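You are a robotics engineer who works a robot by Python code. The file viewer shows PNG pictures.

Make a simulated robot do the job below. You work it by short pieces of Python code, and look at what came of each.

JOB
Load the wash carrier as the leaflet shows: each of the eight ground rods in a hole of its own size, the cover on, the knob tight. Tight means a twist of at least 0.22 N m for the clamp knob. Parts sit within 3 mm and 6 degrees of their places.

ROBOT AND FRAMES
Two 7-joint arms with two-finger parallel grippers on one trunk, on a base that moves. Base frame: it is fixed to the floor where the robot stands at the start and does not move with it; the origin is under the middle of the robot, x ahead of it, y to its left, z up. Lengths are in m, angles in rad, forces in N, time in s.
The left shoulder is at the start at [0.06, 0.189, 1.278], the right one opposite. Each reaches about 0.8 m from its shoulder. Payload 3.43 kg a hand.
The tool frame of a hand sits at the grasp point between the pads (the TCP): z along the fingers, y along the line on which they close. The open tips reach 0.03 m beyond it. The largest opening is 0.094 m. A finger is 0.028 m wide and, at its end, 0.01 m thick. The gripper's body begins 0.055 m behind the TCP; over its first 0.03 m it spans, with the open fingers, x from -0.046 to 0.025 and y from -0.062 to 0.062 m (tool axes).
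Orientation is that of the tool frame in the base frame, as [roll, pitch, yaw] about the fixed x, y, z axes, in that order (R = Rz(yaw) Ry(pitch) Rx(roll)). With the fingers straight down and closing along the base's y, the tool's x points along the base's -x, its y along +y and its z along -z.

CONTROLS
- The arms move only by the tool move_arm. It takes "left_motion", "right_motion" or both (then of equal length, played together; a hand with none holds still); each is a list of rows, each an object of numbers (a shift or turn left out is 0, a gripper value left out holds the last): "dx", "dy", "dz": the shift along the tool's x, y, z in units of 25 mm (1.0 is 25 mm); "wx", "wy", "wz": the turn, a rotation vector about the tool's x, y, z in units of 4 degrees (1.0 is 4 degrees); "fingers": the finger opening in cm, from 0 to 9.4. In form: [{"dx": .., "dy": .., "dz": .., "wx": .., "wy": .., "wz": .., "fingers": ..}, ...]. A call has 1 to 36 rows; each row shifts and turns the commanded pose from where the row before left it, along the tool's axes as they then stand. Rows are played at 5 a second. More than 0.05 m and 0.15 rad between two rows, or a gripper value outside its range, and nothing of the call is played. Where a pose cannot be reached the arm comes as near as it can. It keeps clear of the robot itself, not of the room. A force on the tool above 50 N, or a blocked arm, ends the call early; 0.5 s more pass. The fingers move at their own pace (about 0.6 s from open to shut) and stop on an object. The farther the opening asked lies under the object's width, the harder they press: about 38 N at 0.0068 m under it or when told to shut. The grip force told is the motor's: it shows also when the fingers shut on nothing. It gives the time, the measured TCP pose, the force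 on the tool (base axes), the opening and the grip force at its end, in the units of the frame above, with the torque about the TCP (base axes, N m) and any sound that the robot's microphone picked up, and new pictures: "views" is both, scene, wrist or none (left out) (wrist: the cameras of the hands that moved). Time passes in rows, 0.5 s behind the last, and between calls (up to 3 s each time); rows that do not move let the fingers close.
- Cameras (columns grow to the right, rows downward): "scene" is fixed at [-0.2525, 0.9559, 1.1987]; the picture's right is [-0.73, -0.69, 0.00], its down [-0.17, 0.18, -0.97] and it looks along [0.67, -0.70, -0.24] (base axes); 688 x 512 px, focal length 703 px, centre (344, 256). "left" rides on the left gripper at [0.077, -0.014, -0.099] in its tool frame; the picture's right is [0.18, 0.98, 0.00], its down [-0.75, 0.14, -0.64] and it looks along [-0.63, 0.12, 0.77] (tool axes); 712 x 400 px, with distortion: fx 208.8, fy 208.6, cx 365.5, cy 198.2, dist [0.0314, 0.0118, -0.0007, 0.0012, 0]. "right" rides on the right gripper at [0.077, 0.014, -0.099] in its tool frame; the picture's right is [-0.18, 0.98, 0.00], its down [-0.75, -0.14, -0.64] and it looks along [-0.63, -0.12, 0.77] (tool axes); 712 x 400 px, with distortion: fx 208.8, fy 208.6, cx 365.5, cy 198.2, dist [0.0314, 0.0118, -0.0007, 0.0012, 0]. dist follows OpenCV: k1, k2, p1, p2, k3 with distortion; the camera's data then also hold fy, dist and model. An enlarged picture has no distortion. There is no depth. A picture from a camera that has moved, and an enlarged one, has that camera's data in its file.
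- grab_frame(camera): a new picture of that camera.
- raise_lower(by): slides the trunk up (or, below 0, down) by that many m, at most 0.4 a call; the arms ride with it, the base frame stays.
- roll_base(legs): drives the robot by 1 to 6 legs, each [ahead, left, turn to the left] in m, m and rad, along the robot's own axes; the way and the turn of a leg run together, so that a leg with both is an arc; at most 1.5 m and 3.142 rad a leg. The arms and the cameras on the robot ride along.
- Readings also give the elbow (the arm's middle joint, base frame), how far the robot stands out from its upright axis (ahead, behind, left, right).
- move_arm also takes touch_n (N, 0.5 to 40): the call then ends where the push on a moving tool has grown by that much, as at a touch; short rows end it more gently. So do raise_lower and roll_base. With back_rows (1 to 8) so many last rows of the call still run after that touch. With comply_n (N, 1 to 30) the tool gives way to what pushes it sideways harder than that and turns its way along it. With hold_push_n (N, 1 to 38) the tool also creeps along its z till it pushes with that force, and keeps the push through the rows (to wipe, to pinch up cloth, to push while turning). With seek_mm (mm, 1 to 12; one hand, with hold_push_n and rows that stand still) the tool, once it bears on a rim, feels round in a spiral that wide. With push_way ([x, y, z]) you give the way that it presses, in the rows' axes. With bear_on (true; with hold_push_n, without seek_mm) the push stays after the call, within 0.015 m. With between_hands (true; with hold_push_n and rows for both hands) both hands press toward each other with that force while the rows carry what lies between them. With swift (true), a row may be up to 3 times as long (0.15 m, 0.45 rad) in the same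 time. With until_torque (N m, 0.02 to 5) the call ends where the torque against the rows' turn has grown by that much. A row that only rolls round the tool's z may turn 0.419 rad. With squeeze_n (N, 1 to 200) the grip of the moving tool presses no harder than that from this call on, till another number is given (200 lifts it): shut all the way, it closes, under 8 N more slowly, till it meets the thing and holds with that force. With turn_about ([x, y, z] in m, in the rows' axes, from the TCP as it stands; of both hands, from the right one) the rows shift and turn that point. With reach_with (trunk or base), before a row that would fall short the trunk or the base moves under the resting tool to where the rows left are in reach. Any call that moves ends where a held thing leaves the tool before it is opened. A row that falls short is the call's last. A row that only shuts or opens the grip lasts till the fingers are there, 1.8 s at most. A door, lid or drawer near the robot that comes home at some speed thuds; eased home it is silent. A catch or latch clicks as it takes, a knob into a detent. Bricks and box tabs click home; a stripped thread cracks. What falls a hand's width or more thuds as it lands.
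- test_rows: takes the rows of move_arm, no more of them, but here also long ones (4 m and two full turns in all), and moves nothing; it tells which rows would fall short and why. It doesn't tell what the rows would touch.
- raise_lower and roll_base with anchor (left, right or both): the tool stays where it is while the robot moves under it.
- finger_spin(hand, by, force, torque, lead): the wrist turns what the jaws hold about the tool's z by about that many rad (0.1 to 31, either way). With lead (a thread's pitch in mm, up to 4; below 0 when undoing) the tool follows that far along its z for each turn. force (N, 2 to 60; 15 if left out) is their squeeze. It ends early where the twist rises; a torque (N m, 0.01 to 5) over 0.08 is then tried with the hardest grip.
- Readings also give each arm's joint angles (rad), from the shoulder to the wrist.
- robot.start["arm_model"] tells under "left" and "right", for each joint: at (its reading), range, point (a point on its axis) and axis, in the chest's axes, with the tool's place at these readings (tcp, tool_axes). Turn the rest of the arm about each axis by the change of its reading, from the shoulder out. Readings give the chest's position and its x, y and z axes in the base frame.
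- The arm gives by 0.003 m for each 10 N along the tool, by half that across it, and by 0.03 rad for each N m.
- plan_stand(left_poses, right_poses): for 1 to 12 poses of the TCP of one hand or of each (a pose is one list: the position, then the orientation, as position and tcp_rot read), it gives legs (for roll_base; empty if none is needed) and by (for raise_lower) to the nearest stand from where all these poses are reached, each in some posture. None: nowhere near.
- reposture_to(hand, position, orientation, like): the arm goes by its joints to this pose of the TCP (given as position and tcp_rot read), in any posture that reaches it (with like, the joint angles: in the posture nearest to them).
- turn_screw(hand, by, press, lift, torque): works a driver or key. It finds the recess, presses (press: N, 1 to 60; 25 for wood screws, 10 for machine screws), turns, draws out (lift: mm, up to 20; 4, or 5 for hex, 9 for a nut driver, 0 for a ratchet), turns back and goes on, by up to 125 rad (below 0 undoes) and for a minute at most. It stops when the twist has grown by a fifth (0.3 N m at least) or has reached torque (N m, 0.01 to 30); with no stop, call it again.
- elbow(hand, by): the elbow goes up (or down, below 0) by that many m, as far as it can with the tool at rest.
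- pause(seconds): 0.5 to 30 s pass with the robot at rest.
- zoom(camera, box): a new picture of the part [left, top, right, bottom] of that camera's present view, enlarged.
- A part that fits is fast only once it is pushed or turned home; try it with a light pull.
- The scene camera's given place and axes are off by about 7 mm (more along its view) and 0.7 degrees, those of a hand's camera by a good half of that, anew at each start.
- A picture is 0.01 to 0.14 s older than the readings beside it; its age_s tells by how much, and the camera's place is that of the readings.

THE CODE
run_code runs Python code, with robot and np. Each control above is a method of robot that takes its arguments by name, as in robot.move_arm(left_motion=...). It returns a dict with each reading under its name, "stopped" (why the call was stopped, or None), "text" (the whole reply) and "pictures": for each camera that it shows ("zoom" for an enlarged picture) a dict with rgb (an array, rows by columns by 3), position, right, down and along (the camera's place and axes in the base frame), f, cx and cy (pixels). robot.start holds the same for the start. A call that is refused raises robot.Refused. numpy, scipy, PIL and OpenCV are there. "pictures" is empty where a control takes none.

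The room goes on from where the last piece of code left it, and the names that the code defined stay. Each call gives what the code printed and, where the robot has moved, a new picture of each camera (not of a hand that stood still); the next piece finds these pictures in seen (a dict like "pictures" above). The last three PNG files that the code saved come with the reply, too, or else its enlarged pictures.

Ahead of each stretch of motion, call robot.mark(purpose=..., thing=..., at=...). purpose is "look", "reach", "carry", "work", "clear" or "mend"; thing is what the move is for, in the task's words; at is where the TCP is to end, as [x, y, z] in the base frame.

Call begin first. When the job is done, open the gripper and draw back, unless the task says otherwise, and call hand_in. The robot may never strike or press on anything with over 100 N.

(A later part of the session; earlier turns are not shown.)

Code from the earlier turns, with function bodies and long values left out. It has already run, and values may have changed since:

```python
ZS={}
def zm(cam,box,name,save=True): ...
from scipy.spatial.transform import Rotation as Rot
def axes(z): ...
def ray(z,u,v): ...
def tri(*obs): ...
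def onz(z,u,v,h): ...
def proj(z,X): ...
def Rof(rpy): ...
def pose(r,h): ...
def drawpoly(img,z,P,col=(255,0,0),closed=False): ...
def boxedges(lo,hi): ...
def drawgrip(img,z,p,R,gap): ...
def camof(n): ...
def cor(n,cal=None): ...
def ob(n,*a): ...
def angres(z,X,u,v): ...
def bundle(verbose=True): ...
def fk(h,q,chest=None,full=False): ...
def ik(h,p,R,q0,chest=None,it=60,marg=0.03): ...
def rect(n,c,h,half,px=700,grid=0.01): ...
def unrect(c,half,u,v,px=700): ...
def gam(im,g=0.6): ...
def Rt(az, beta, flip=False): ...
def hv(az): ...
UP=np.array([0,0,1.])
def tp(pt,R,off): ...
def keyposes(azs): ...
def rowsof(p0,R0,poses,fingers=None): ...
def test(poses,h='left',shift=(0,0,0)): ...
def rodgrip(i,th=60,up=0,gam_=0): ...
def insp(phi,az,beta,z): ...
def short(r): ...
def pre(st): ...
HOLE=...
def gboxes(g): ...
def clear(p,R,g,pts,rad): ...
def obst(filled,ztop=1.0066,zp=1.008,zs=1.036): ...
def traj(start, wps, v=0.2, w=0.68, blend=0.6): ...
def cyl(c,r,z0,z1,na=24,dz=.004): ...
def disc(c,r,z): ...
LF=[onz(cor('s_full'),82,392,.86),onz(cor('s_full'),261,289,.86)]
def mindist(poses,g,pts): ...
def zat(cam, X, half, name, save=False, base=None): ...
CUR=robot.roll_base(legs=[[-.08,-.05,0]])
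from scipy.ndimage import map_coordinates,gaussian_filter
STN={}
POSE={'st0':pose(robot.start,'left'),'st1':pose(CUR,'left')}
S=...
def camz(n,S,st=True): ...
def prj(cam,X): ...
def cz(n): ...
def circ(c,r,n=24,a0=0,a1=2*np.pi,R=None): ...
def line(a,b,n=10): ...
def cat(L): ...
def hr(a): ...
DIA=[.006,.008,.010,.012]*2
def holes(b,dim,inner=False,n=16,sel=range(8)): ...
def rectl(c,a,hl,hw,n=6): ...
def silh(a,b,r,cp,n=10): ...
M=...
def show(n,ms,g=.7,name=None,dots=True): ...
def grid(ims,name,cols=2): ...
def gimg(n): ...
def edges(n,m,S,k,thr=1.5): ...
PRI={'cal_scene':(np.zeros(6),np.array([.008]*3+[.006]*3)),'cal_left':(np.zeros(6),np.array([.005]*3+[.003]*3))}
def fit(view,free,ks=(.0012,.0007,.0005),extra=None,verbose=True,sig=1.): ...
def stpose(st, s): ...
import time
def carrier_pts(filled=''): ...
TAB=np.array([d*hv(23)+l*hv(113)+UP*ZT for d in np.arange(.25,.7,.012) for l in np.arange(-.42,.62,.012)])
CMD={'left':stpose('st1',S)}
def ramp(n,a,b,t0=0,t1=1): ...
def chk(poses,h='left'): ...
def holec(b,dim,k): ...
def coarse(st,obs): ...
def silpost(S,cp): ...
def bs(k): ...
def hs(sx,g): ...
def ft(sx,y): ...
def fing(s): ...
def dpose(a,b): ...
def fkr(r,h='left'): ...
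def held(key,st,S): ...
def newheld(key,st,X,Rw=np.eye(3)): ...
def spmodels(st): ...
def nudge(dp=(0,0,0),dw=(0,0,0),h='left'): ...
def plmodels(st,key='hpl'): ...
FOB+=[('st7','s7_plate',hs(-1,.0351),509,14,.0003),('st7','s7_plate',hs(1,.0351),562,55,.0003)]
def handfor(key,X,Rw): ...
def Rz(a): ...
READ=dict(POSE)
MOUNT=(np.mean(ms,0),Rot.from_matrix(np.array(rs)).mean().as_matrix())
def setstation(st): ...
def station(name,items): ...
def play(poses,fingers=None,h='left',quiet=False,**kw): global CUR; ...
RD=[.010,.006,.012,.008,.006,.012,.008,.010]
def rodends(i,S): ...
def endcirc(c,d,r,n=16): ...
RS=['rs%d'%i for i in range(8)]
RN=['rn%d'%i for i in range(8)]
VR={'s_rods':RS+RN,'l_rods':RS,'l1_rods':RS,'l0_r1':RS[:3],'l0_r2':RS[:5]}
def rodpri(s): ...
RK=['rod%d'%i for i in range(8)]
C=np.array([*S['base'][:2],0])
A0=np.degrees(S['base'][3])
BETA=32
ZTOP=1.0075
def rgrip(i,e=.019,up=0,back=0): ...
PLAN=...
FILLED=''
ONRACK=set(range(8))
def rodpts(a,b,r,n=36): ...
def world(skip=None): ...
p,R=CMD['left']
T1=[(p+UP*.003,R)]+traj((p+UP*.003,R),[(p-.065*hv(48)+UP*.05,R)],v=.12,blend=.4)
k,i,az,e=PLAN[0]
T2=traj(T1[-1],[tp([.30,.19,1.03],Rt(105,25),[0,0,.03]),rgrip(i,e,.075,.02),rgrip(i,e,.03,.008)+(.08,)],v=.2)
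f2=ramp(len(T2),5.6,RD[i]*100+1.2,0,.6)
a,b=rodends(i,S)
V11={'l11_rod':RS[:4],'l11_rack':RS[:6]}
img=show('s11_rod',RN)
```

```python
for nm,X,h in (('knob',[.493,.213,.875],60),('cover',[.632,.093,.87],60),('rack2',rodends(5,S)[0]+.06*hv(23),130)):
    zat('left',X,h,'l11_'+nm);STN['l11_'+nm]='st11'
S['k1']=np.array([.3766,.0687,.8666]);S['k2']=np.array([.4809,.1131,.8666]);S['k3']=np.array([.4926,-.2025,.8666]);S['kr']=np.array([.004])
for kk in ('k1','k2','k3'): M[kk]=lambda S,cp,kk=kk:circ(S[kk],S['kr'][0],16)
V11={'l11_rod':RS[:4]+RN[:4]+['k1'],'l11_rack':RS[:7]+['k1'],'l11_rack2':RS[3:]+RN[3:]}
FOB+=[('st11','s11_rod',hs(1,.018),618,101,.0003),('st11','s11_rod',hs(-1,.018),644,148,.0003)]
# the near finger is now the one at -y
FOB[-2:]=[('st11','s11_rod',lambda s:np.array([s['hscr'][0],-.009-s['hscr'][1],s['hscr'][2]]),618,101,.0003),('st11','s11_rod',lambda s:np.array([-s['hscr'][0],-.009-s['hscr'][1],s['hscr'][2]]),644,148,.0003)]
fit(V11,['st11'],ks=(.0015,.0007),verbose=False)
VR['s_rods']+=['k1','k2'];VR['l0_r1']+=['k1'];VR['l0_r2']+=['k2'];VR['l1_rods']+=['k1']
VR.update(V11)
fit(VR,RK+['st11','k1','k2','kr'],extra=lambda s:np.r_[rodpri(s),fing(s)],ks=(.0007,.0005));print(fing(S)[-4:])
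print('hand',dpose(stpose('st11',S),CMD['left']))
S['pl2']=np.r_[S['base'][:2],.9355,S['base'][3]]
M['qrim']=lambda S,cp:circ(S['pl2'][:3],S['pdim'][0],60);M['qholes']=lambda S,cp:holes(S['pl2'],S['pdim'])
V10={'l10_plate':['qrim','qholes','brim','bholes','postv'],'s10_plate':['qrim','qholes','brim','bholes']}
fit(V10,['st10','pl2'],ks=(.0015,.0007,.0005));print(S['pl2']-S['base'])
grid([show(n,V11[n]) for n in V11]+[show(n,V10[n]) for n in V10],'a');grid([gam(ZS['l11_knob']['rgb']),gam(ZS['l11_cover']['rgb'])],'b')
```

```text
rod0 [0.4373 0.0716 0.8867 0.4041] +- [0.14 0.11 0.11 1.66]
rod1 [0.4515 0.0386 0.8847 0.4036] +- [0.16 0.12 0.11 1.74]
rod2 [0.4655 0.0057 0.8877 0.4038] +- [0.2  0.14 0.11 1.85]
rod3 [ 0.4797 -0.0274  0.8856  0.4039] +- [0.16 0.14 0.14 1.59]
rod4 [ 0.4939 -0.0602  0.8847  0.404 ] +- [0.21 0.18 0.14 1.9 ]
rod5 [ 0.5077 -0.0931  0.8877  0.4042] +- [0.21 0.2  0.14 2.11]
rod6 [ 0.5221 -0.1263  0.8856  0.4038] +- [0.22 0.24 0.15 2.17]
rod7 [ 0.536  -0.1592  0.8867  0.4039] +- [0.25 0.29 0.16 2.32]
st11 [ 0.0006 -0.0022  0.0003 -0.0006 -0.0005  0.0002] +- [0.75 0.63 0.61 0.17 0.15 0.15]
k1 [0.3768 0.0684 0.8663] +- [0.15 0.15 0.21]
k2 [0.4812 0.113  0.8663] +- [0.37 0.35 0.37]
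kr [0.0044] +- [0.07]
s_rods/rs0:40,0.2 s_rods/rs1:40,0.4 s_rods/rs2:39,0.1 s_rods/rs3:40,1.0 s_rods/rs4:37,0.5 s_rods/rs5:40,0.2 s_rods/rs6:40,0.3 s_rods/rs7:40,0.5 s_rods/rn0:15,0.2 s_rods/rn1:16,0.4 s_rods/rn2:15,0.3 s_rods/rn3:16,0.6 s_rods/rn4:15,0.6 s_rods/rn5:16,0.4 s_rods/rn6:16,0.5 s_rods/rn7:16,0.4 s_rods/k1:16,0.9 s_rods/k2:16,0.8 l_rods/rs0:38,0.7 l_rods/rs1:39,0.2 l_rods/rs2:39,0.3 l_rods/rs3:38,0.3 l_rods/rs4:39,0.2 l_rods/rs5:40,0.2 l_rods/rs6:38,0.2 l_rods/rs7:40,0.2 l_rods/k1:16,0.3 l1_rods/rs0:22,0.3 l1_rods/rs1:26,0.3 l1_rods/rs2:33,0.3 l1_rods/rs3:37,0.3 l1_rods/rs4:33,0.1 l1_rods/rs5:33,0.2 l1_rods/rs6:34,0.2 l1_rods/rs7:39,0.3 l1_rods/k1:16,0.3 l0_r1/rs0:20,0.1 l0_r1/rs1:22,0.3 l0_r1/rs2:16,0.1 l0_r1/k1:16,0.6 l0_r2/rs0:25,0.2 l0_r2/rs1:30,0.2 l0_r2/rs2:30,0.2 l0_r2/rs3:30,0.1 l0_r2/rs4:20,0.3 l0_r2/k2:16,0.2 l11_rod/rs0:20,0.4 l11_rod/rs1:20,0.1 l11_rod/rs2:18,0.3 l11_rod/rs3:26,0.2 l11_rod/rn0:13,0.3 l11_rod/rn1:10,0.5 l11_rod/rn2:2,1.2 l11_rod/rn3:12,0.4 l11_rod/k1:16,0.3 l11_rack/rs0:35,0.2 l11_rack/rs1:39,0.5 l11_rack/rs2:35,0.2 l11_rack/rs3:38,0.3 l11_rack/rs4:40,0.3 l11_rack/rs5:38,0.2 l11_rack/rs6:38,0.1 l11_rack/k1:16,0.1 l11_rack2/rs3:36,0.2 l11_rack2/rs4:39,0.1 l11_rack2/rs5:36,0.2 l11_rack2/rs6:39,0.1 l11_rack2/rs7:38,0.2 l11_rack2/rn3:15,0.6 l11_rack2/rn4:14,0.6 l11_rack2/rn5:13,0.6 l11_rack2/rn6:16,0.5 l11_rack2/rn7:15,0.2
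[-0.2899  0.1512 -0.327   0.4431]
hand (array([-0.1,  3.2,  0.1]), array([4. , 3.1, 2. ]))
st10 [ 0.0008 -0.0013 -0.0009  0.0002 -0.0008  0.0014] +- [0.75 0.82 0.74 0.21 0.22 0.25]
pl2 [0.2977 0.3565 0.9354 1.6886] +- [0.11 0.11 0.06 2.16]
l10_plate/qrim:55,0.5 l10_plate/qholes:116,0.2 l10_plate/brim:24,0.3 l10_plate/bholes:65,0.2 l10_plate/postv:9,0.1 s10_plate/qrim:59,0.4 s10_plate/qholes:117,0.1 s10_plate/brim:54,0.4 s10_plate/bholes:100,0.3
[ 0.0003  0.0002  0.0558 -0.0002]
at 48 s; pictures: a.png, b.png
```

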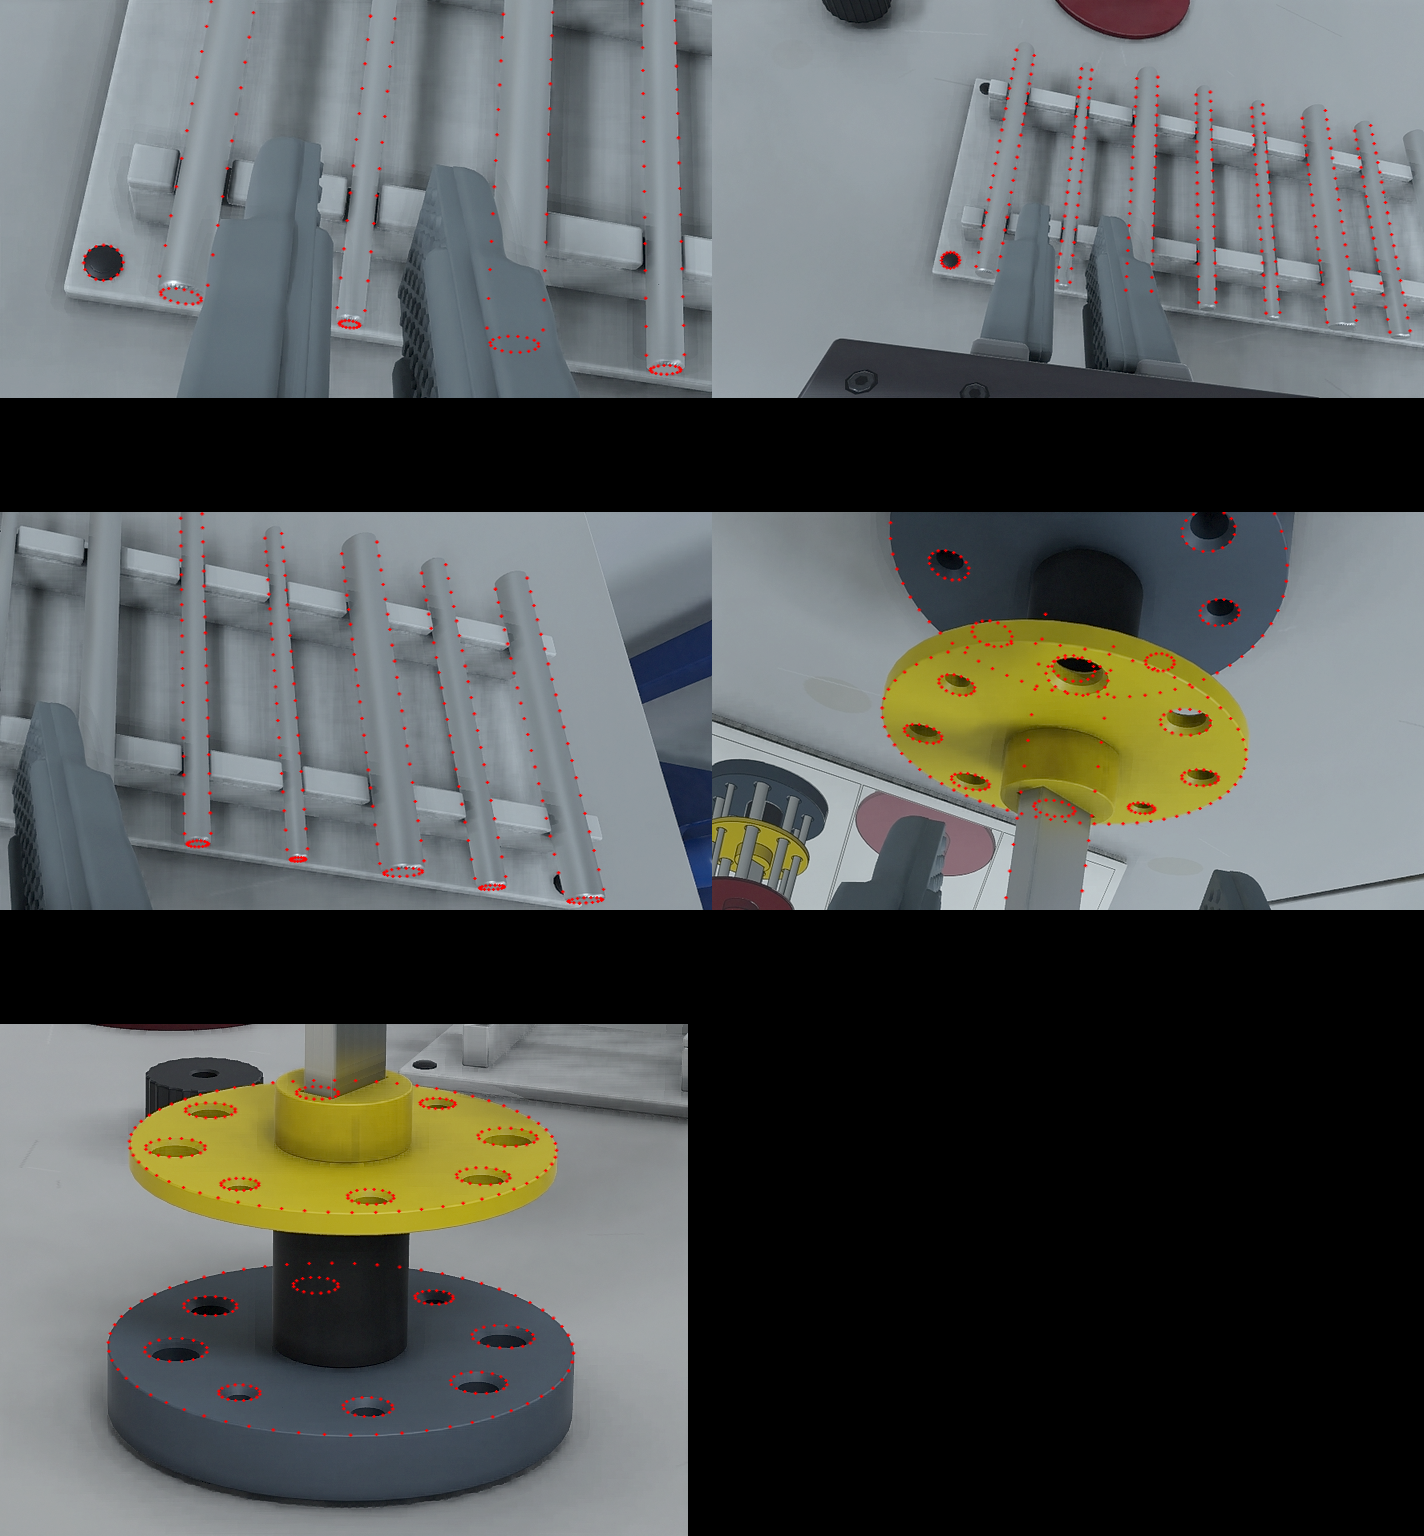

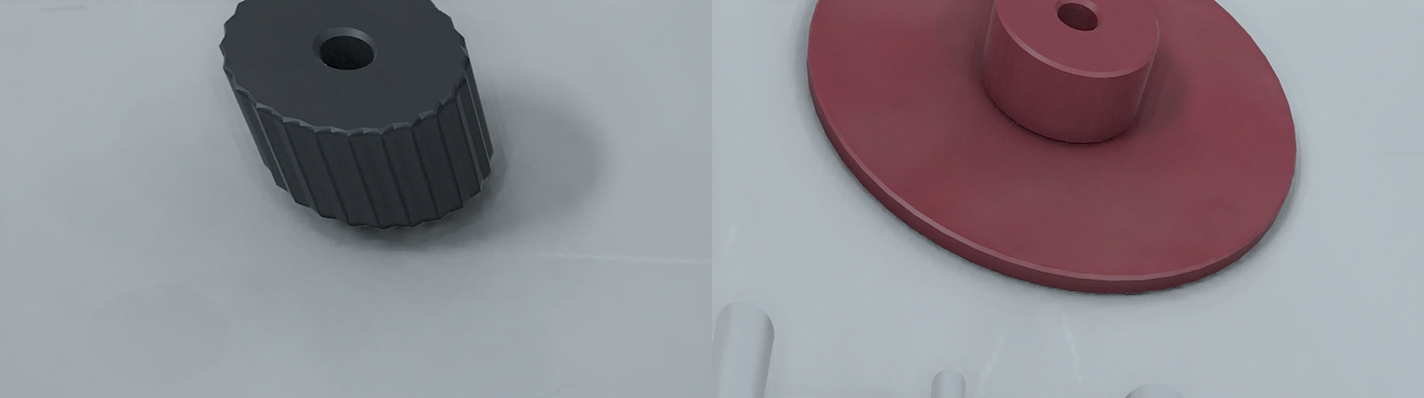

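```python
nudge((-.3,2.5,.1),(2,1.5,1))
g=rgrip(i,e+.0005)
T=traj(CMD['left'],[g],v=.05,blend=.4)
print(mindist(T,.018,world(i)))
play(T)
def rackstation(name,i):
    a,b=rodends(i,S);n=station(name,{'rod':(a+.035*hv(23),100),'rack':(a+.05*hv(23),200)})
    ms=['rs%d'%j for j in ONRACK]+['k1','k2']
    V={x:ms for x in n};fit(V,[name],ks=(.0015,.0007,.0005),verbose=False)
    p,R=stpose(name,S);d=R.T@(hr(S['rod%d'%i][3]));q=R.T@(a-p)
    print('hand-cmd',dpose((p,R),CMD['left']),'rod end in tool',np.round(q*1000,1),'dir',d,'lean',np.degrees(np.arctan2(d[0],d[2])))
    return V
V=rackstation('st12',i);grid([show(n,V[n]) for n in V],'a')
```

```text
[16 12 11 12  9  7]
t 50.1 stopped None | off [ 0.2 -1.5 -0.2] [-1.  -1.2  3.2] | F [-0.6, 0.4, -0.2] T [0.01, -0.04, -0.04] gap 0.0185 0.0 q [-0.703, 0.768, 1.421, 0.74, 1.241, -0.932, 2.906] chest z 1.273
hand-cmd (array([-0.5, -1.3, -1.1]), array([-0.8, -1.2,  3.8])) rod end in tool [-7.3 -0.9 16.3] dir [0.5292 0.0038 0.8485] lean 31.953795491037756
at 50 s; pictures: scene, left, a.png
```

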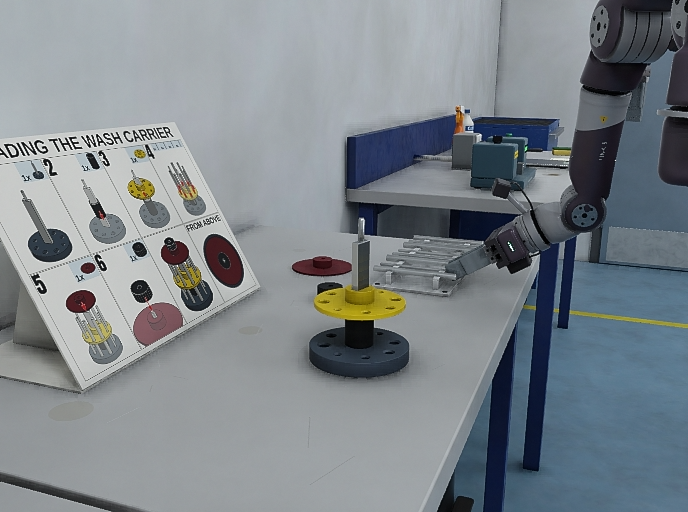

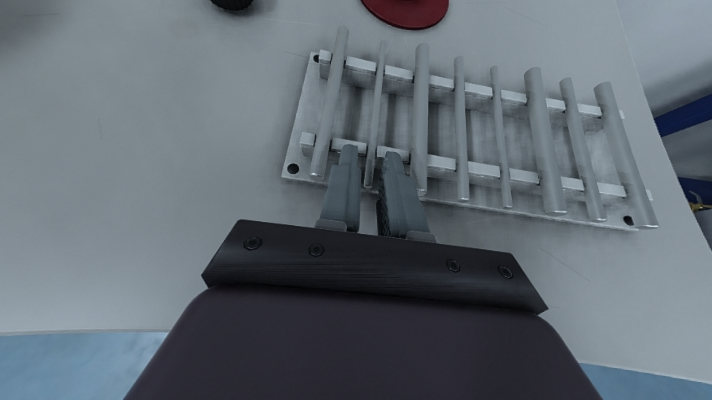

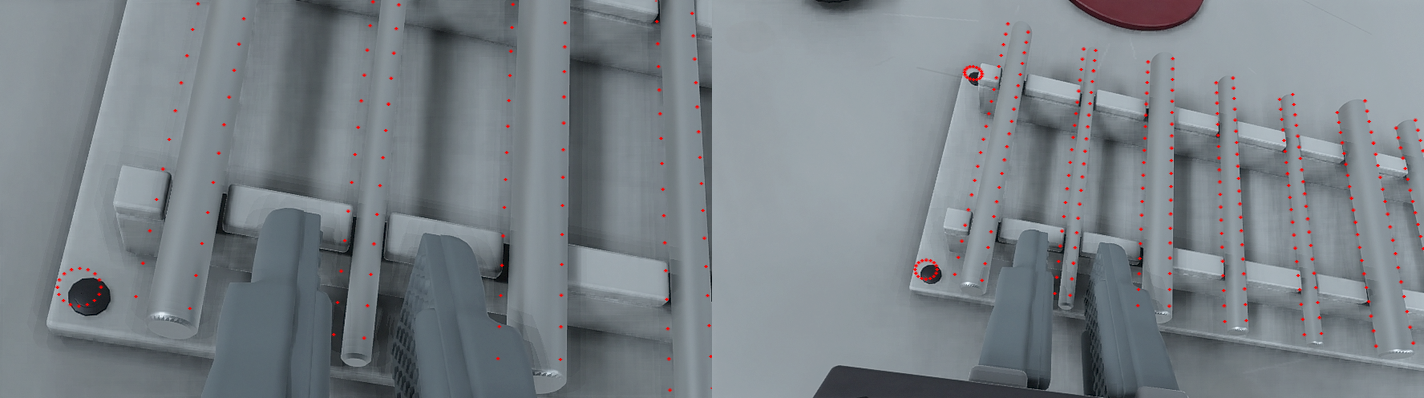

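```python
import itertools
GG={}
def grad(n):
    if GG.get(n,(None,))[0] is not ZS[n]:
        I=gaussian_filter(gimg(n),(1.,1.,0));GG[n]=(ZS[n],np.gradient(I,axis=1),np.gradient(I,axis=0))
    return GG[n][1:]
def score(view,s):
    tot=0
    for n in view:
        cam=camz(n,s);gx,gy=grad(n);H,W=gx.shape[:2];X,Tn=cat([M[m](s,cam[0]) for m in view[n]]);uv=prj(cam,X);t=prj(cam,X+1e-4*Tn)-uv;t/=np.linalg.norm(t,axis=1)[:,None]+1e-12
        u=np.round(uv).astype(int);ok=(u[:,0]>=0)&(u[:,0]<W)&(u[:,1]>=0)&(u[:,1]<H);u,t=u[ok],t[ok]
        g=gx[u[:,1],u[:,0]]*t[:,1:2]-gy[u[:,1],u[:,0]]*t[:,0:1];tot+=np.sqrt(np.linalg.norm(g,axis=1)).sum()/max(len(X),1)*len(X)**.5
    return tot
def search(view,key,idx,steps):
    best=None;x0=S[key].copy()
    for d in itertools.product(*steps):
        x=x0.copy();x[idx]+=d;sc=score(view,{**S,key:x})
        if best is None or sc>best[0]: best=(sc,x)
    S[key]=best[1]
def locate(view,st):
    S[st]=PRI[st][0].copy();a=np.arange(-.0025,.0026,.0005)
    search(view,st,[3,4],[a,a]);search(view,st,[3,4,5],[[-.0003,0,.0003]]*2+[np.arange(-.002,.0021,.001)])
    fit(view,[st],ks=(.0007,.0005),verbose=False)
def rackinfo(name,i):
    a,b=rodends(i,S);p,R=stpose(name,S);d=R.T@(hr(S['rod%d'%i][3]));q=R.T@(a-p)
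    print('hand-cmd',dpose((p,R),CMD['left']),'rod end in tool',np.round(q*1000,1),'dir',d,'lean',np.degrees(np.arctan2(d[0],d[2])),'st',np.round(S[name]*1000,1));return q,d
def rackstation(name,i):
    a,b=rodends(i,S);n=station(name,{'rod':(a+.035*hv(23),100),'rack':(a+.05*hv(23),200)})
    V={x:['rs%d'%j for j in ONRACK]+['k1','k2'] for x in n};locate(V,name);return V
t=time.time();locate(V,'st12');rackinfo('st12',i);print(time.time()-t);grid([show(n,V[n]) for n in V],'a')
```

```text
hand-cmd (array([-0.4,  1. ,  0.6]), array([ 0. , -1.8,  3.6])) rod end in tool [-9.3  1.1 16.3] dir [0.5285 0.0036 0.8489] lean 31.9050614574535 st [ 0.5 -1.   0.  -2.5 -2.  -0.7]
0.6512205600738525
at 50 s; pictures: a.png
```

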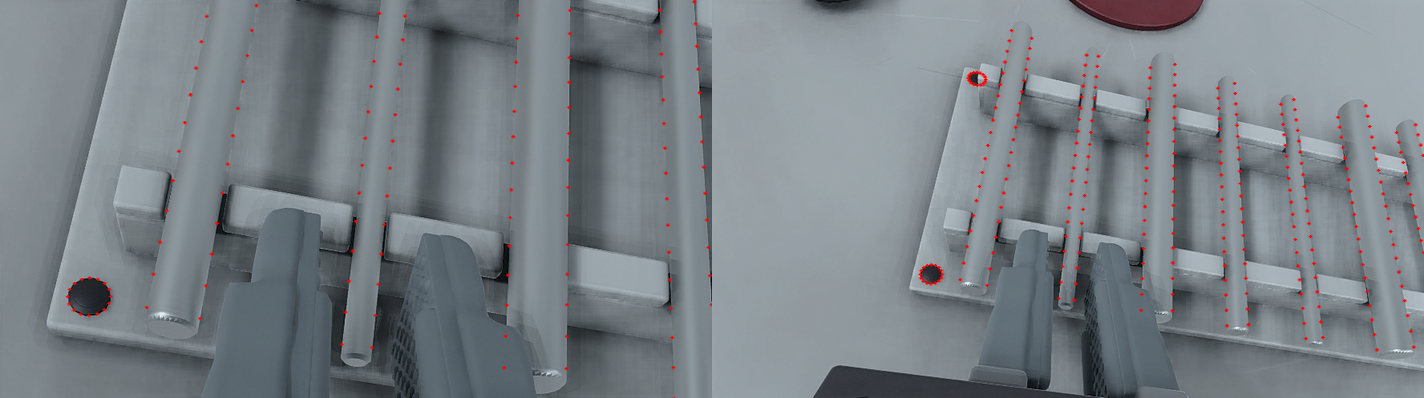

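```python
for st in READ: PRI[st]=(PRI[st][0],np.array([.001]*3+[.0008]*3))
def setstation(st):
    z=ZS[[k for k in STN if STN[k]==st][0]];A=axes(z);R=A@MOUNT[1].T;POSE[st]=(z['position']-R@MOUNT[0],R)
    p2,R2=READ[st];c=np.r_[Rot.from_matrix(A.T@R2@MOUNT[1]).as_rotvec(),A.T@(p2+R2@MOUNT[0]-z['position'])]
    PRI[st]=(c/2,np.array([.001]*3+[.0008]*3))
LR=.1395
def closerod(q,d):
    p,R=CMD['left'];dy=np.clip(q[1]*.8,-.003,.003) if abs(q[1])>.0006 else 0
    play([(p+R[:,1]*dy,R)]*1+[(p+R[:,1]*dy,R)],[RD[i]*100+.4,0],squeeze_n=200)
    CMD['left']=(p,R) if False else CMD['left']
    S['hrod']=np.array([q[0],0,q[2],np.arctan2(d[0],d[2]),0]);PRI['hrod']=(S['hrod'].copy(),np.array([.0007,.0003,.0007,.008,.004]))
    ONRACK.discard(i)
def rodtool(S):
    v=S['hrod'];d=np.array([np.sin(v[3]),v[4],np.cos(v[3])]);d/=np.linalg.norm(d);return v[:3],v[:3]+LR*d,d
def rodpose(tip,az,lean=0):
    a,b,d=rodtool(S);R=Rt(az,np.degrees(S['hrod'][3]));w=np.cross(R@d,-UP);R=Rot.from_rotvec(w).as_matrix()@R
    if lean: R=Rot.from_rotvec(hv(az+90)*np.radians(lean)).as_matrix()@R
    return np.array(tip)-R@b,R
def hole(k,z): j='dcbahgfe'.index(k);return np.r_[holec(S['pl2'],S['pdim'],j)[:2],z]
from scipy.spatial import cKDTree
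def rodclear(T,W,r):
    a,b,d=rodtool(S);kd=cKDTree(W);P=a+np.linspace(0,1,30)[:,None]*(b-a)
    return np.round([1000*(kd.query(P@R.T+p)[0].min()-r) for p,R in T]).astype(int)
def carryplan(k,az,via):
    p,R=CMD['left']
    return traj((p,R),[(p+UP*.012,R,.05),(p+UP*.06,R,.16)]+via+[rodpose(hole(k,.965),az),rodpose(hole(k,.942),az)+(.06,)],v=.2)
q,d=rackinfo('st12',i)
robot.mark(purpose='reach',thing='6 mm ground rod',at=list(g[0]))
closerod(q,d)
T=carryplan(k,az,[rodpose(C+.10*hv(-25)+UP*.975,az+10),rodpose(C+.062*hv(45)+UP*.975,az)])
W=world();print(len(T),chk(T));print(rodclear(T,W,RD[i]/2));print(mindist(T,RD[i],W))
print(chk(T[1::2]+[T[-1],rodpose(hole(k,.866),az)]))
```

```text
hand-cmd (array([-0.4,  1. ,  0.6]), array([ 0. , -1.8,  3.6])) rod end in tool [-9.3  1.1 16.3] dir [0.5285 0.0036 0.8489] lean 31.9050614574535 st [ 0.5 -1.   0.  -2.5 -2.  -0.7]
t 50.8 stopped None | off [ 0.1 -0.5  0.8] [ 1.1 -0.3  1.7] | F [-0.1, -0.1, -0.1] T [-0.04, -0.02, -0.03] gap 0.0043 38.4 q [-0.703, 0.768, 1.417, 0.74, 1.244, -0.93, 2.901] chest z 1.273
24 row 13, 14 (row 13: joint 3, 5; short by 0.019 m and 0.105 rad
[ 0  5 21 38 47 43 41 47 59 47 43 46 57 76 88 66 47 37 34 28 20 11  6  3]
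[  8  12  19  32  48  61  72  89 110 133 149 141 140 126 113 104  96  84  69  56  45  37  32  31]
row 7, 8 (row 7: joint 3, 5; short by 0.046 m and 0.244 rad
at 51 s; pictures: scene, left
```

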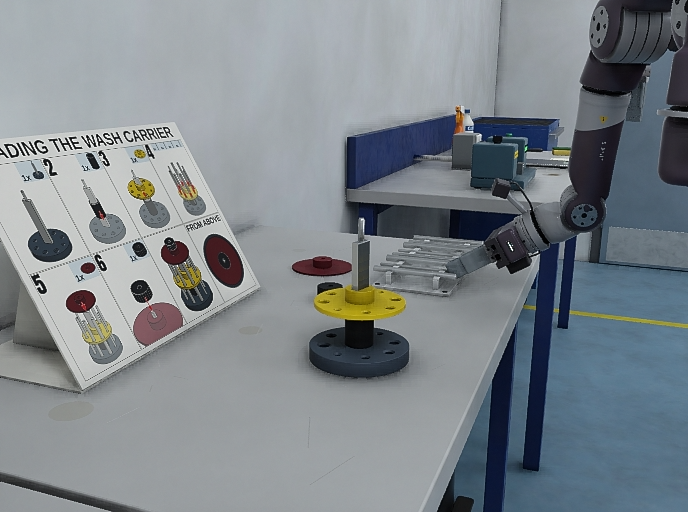

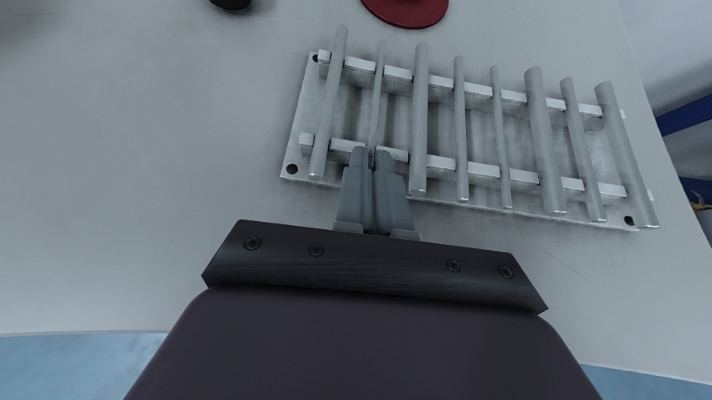

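```python
T=carryplan(k,az,[rodpose(C+.10*hv(-25)+UP*.97,140),rodpose(C+.062*hv(45)+UP*.97,148)])
print(len(T),chk(T));print(rodclear(T,W,RD[i]/2));print(mindist(T,RD[i],W))
print(chk(T+[rodpose(hole(k,.866),az)]))
print(mindist([rodpose(hole(k,z),az) for z in (.88,.875,.872,.868,.865)],RD[i],W),mindist([rodpose(hole(k,z),az) for z in (.88,.875,.872,.868,.865)],RD[i]+.005,W))
```

```text
25 ok
[ 0  5 22 38 49 46 42 41 46 57 49 45 47 57 75 85 66 45 33 30 27 19 11  6  3]
[  8  12  19  33  48  59  68  83 102 121 142 148 146 137 125 114 105  92  79  65  53  44  37  32  31]
ok
[12  9  7  5  5] [9 7 5 3 2]
at 51 s; pictures: scene
```

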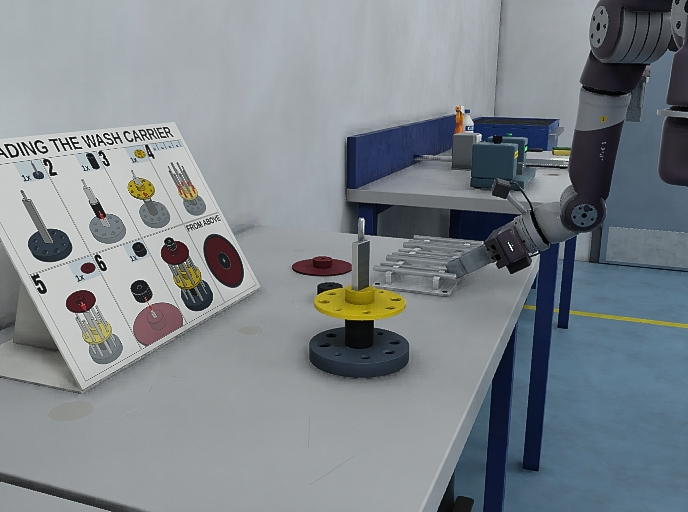

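```python
def rodmodels(st):
    def ends(S): p,R=stpose(st,S);a,b,d=rodtool(S);return p+R@a,p+R@b,R@d
    r=RD[i]/2
    def side(S,cp): a,b,d=ends(S);return silh(a+d*.03,b-d*.002,r,cp,24)
    def tip(S,cp):
        a,b,d=ends(S);w=cp-b;w-=d*(w@d);w/=np.linalg.norm(w);return circ(b-d*.0004,r-.0003,10,-1.1,1.1,R=np.array([w,np.cross(d,w),d]).T)
    M['hs'+st],M['ht'+st]=side,tip
def hover(name):
    X=hole(k,.945);n=station(name,{'tip':(X+UP*.004,60),'car':(C+UP*.93,110),'up':(X+UP*.07,110)})
    n2='s'+name[2:]+'_tip';n3='s'+name[2:]+'_up'
    zat('scene',C+UP*.93,60,n2);zat('scene',X+UP*.075,85,n3);rodmodels(name)
    hs_,ht_='hs'+name,'ht'+name
    return {n[0]:['qholes',hs_,ht_],n[1]:['qrim','qholes','brim','bholes','postv',hs_],n[2]:[hs_,'postv'],n2:['qrim','qholes',hs_,ht_],n3:[hs_]}
robot.mark(purpose='carry',thing='6 mm ground rod',at=list(rodpose(hole(k,.868),az)[0]))
play(T)
V=hover('st13');grid([show(n,V[n]) for n in V],'a')
```

```text
t 56.8 stopped None | off [-1.  -1.4 -0.6] [-0.7  3.8  0.7] | F [-0.1, 1.0, -0.7] T [-0.01, 0.03, -0.02] gap 0.0043 38.4 q [0.452, 0.979, -0.18, 1.639, 2.669, -1.127, -0.592] chest z 1.2728
at 57 s; pictures: scene, left, a.png
```

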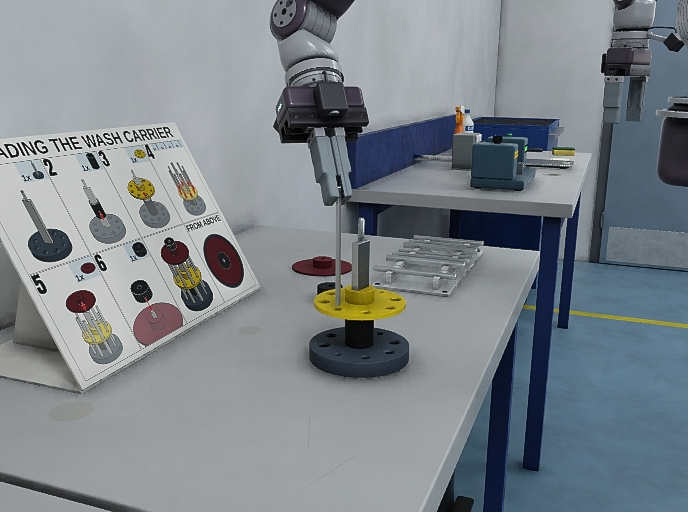

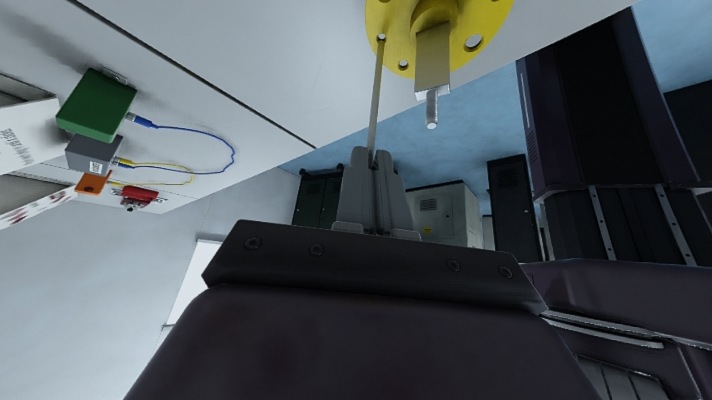

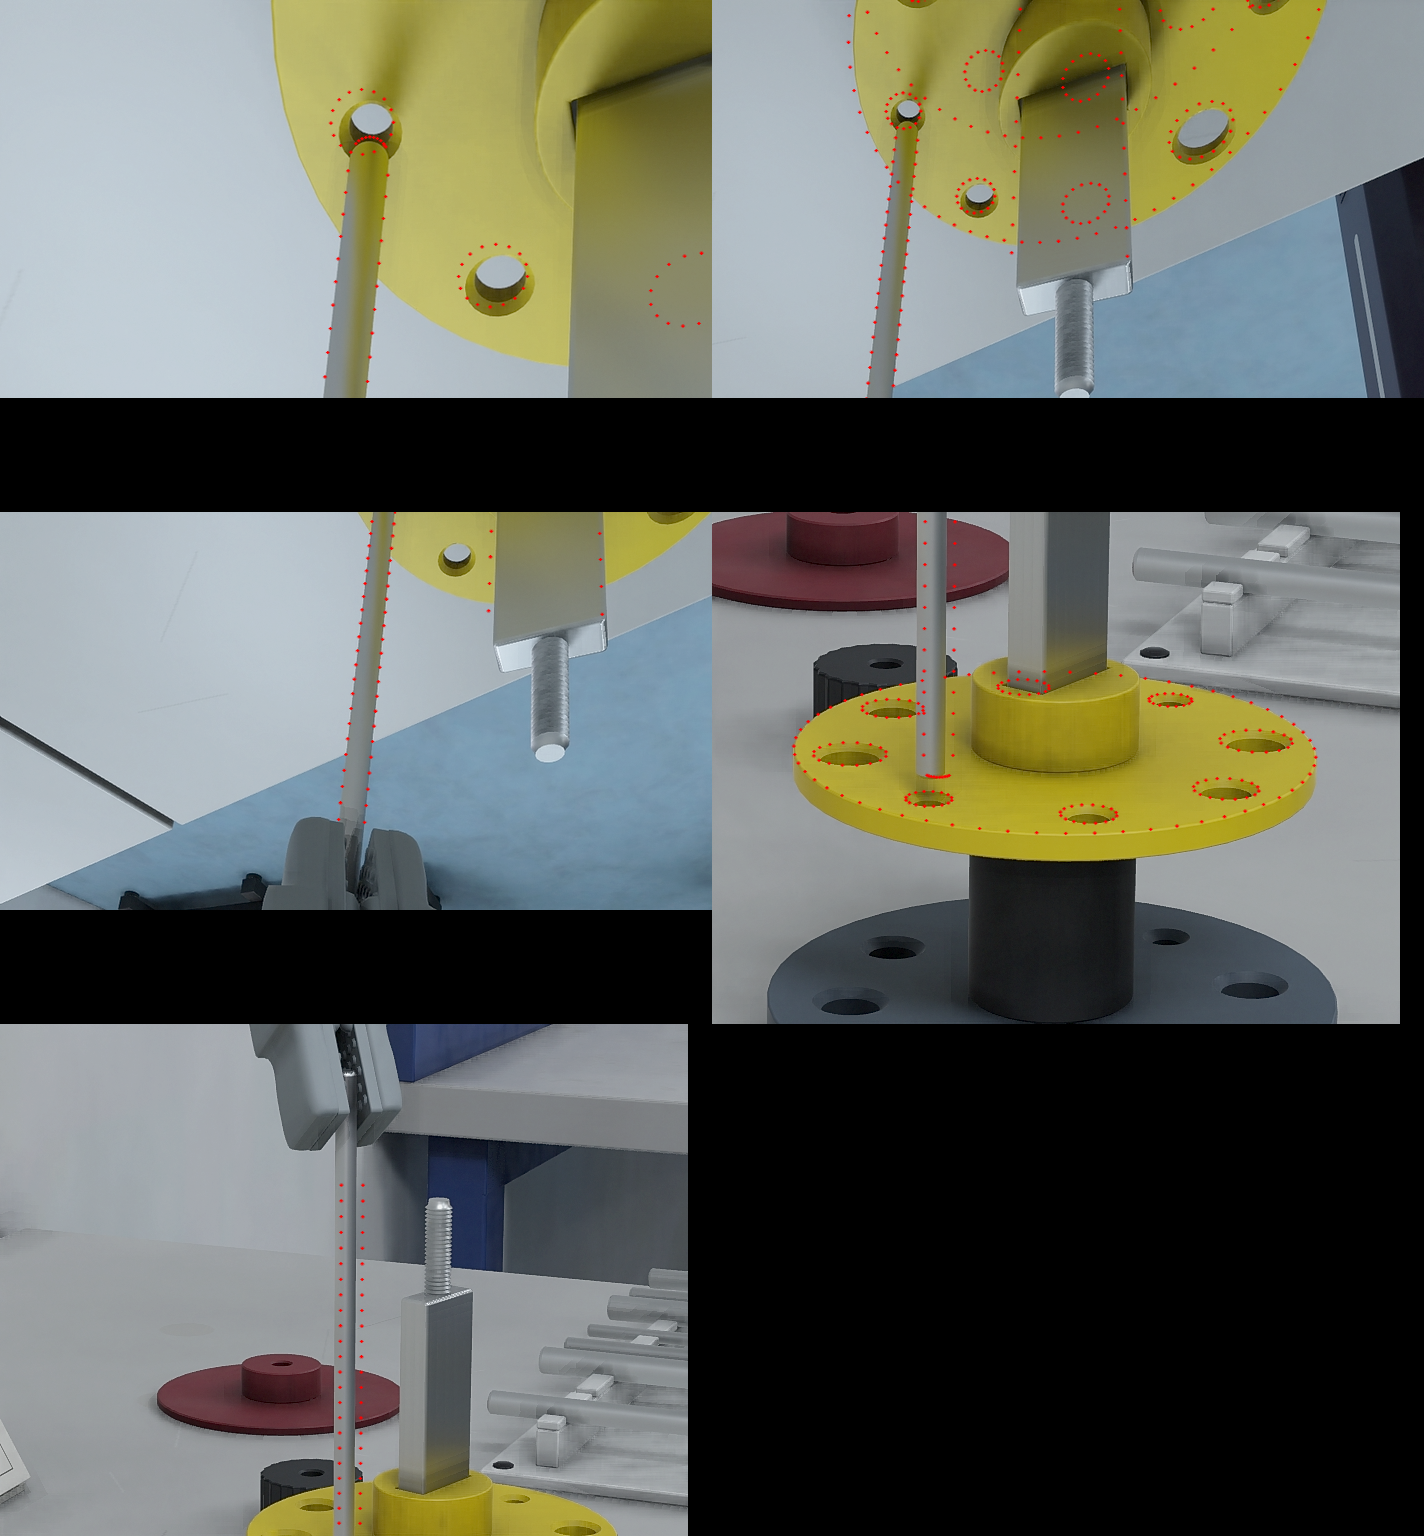

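```python
def measure(name,V):
    n=list(V);hs_,ht_='hs'+name,'ht'+name
    V[n[1]]=['qrim','qholes','postv',hs_]
    locate({n[0]:['qholes','qrim'],n[1]:['qrim','qholes','postv']},name)
    search({x:[m for m in V[x] if m[0]=='h'] for x in V},'hrod',[3,4],[np.arange(-.03,.031,.005),np.arange(-.009,.01,.003)])
    fit(V,[name,'hrod'],ks=(.0007,.0005),verbose=False)
    p,R=stpose(name,S);a,b,d=rodtool(S);a,b=p+R@a,p+R@b
    print('hrod',S['hrod'],'prior',PRI['hrod'][0],'st',np.round(S[name]*1000,1))
    print('tip-hole mm',np.round(1000*(b-hole(k,S['pl2'][2])),1),'top-hole',np.round(1000*(a-hole(k,0))[:2],1),'hand-cmd',*dpose((p,R),CMD['left']))
    grid([show(x,V[x]) for x in (n[0],n[1],n[3],n[4])],'a')
    return a,b
a,b=measure('st13',V)
```

```text
hrod [-0.0093  0.      0.0162  0.5532  0.0003] prior [-0.0093  0.      0.0163  0.5568  0.    ] st [-0.1  0.2  0.7 -1.3 -0.  -1.1]
tip-hole mm [-0.2 -0.2  4.8] top-hole [ 0.7 -0.3] hand-cmd [ 0.7 -0.3 -2. ] [-0.6  2.7  0.2]
at 57 s; pictures: a.png
```

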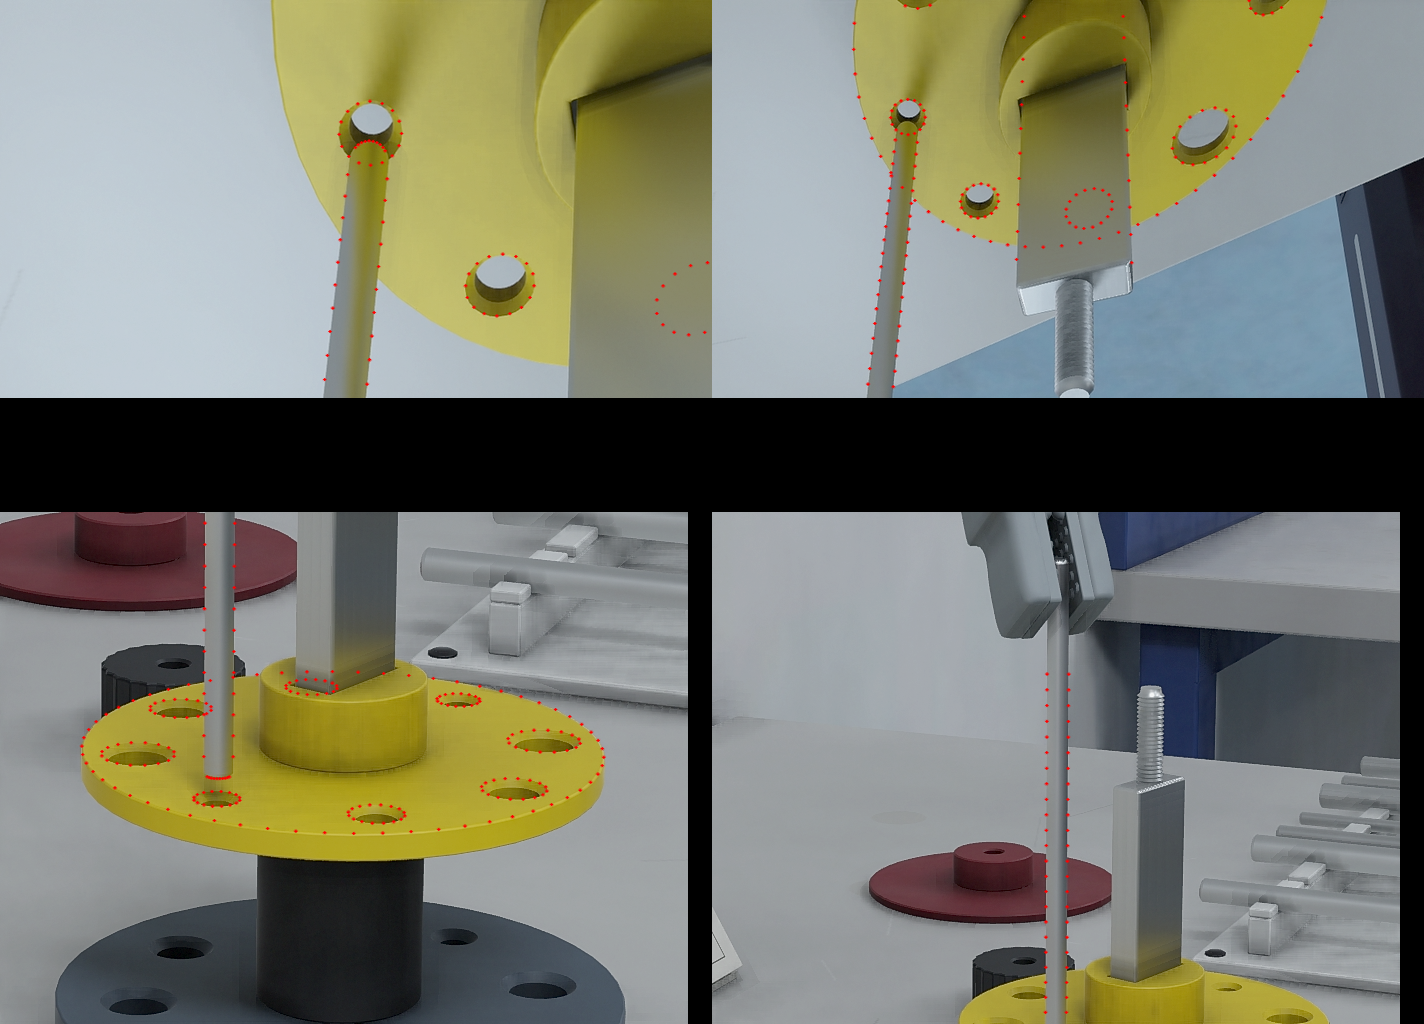

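```python
def insert(name,zend,touch=6):
    act=stpose(name,S);old=CMD['left'];CMD['left']=act
    w=Rot.from_matrix(act[1]@old[1].T).as_rotvec();DRIFT.append((act[0]-old[0],w))
    z0=(act[0]+act[1]@rodtool(S)[1])[2]
    T=traj(act,[rodpose(hole(k,max(z0-.003,.937)),az)+(.012,),rodpose(hole(k,.928),az)+(.025,),rodpose(hole(k,zend),az)+(.04,)],blend=.4)
    play(T,touch_n=touch)
    p,R=pose(CUR,'left');print('tip by reading',np.round(1000*(p+R@rodtool(S)[1]-hole(k,S['base'][2])),1))
DRIFT=[]
insert('st13',.869)
zm('scene',[285,225,435,385],'s14')
```

```text
t 60.5 stopped None | off [-0.4 -0.6  2. ] [-1.6  0.5  0.2] | F [-0.5, -0.3, 0.0] T [0.1, 0.26, -0.03] gap 0.0043 38.0 q [0.454, 1.11, -0.124, 1.574, 2.639, -1.012, -0.527] chest z 1.2728
tip by reading [-0.5 -0.8 -8.5]
at 60 s; pictures: scene, left, s14.png
```

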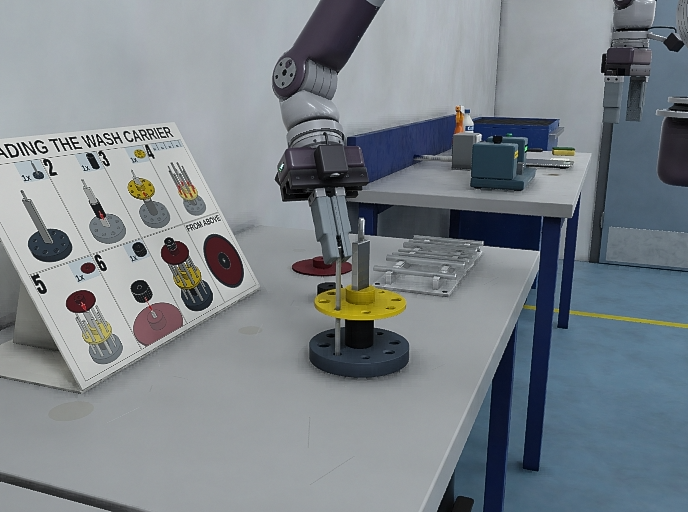

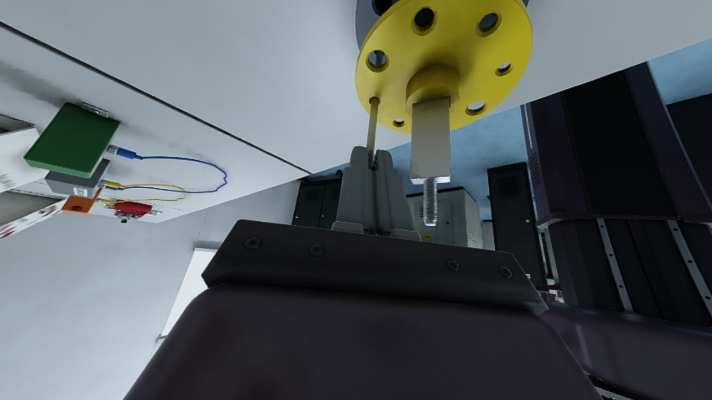

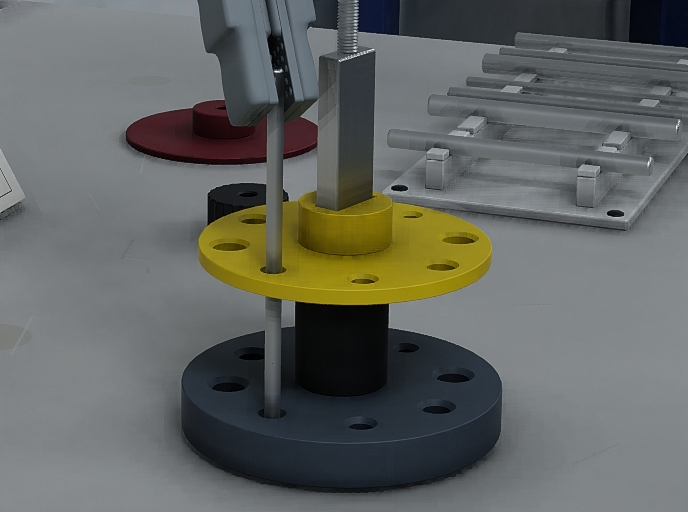

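```python
zat('scene',C+UP*.91,60,'s14_tip')
ns=station('st14',{'car':(C+UP*.93,110),'up':(hole(k,.97),80)});rodmodels('st14')
locate({'l14_car':['qholes','qrim','postv']},'st14');print(dpose(stpose('st14',S),CMD['left']))
grid([show('s14_tip',['qrim','qholes','brim','bholes','hsst14']),show('s14',['qrim','qholes','brim','bholes','postv']),show('l14_car',['qholes','qrim','postv','hsst14']),show('l14_up',['qholes','qrim','postv','hsst14'])],'a')
```

```text
(array([ 0.3, -0.2,  2.2]), array([-1.5,  0.8,  1.1]))
at 60 s; pictures: a.png
```

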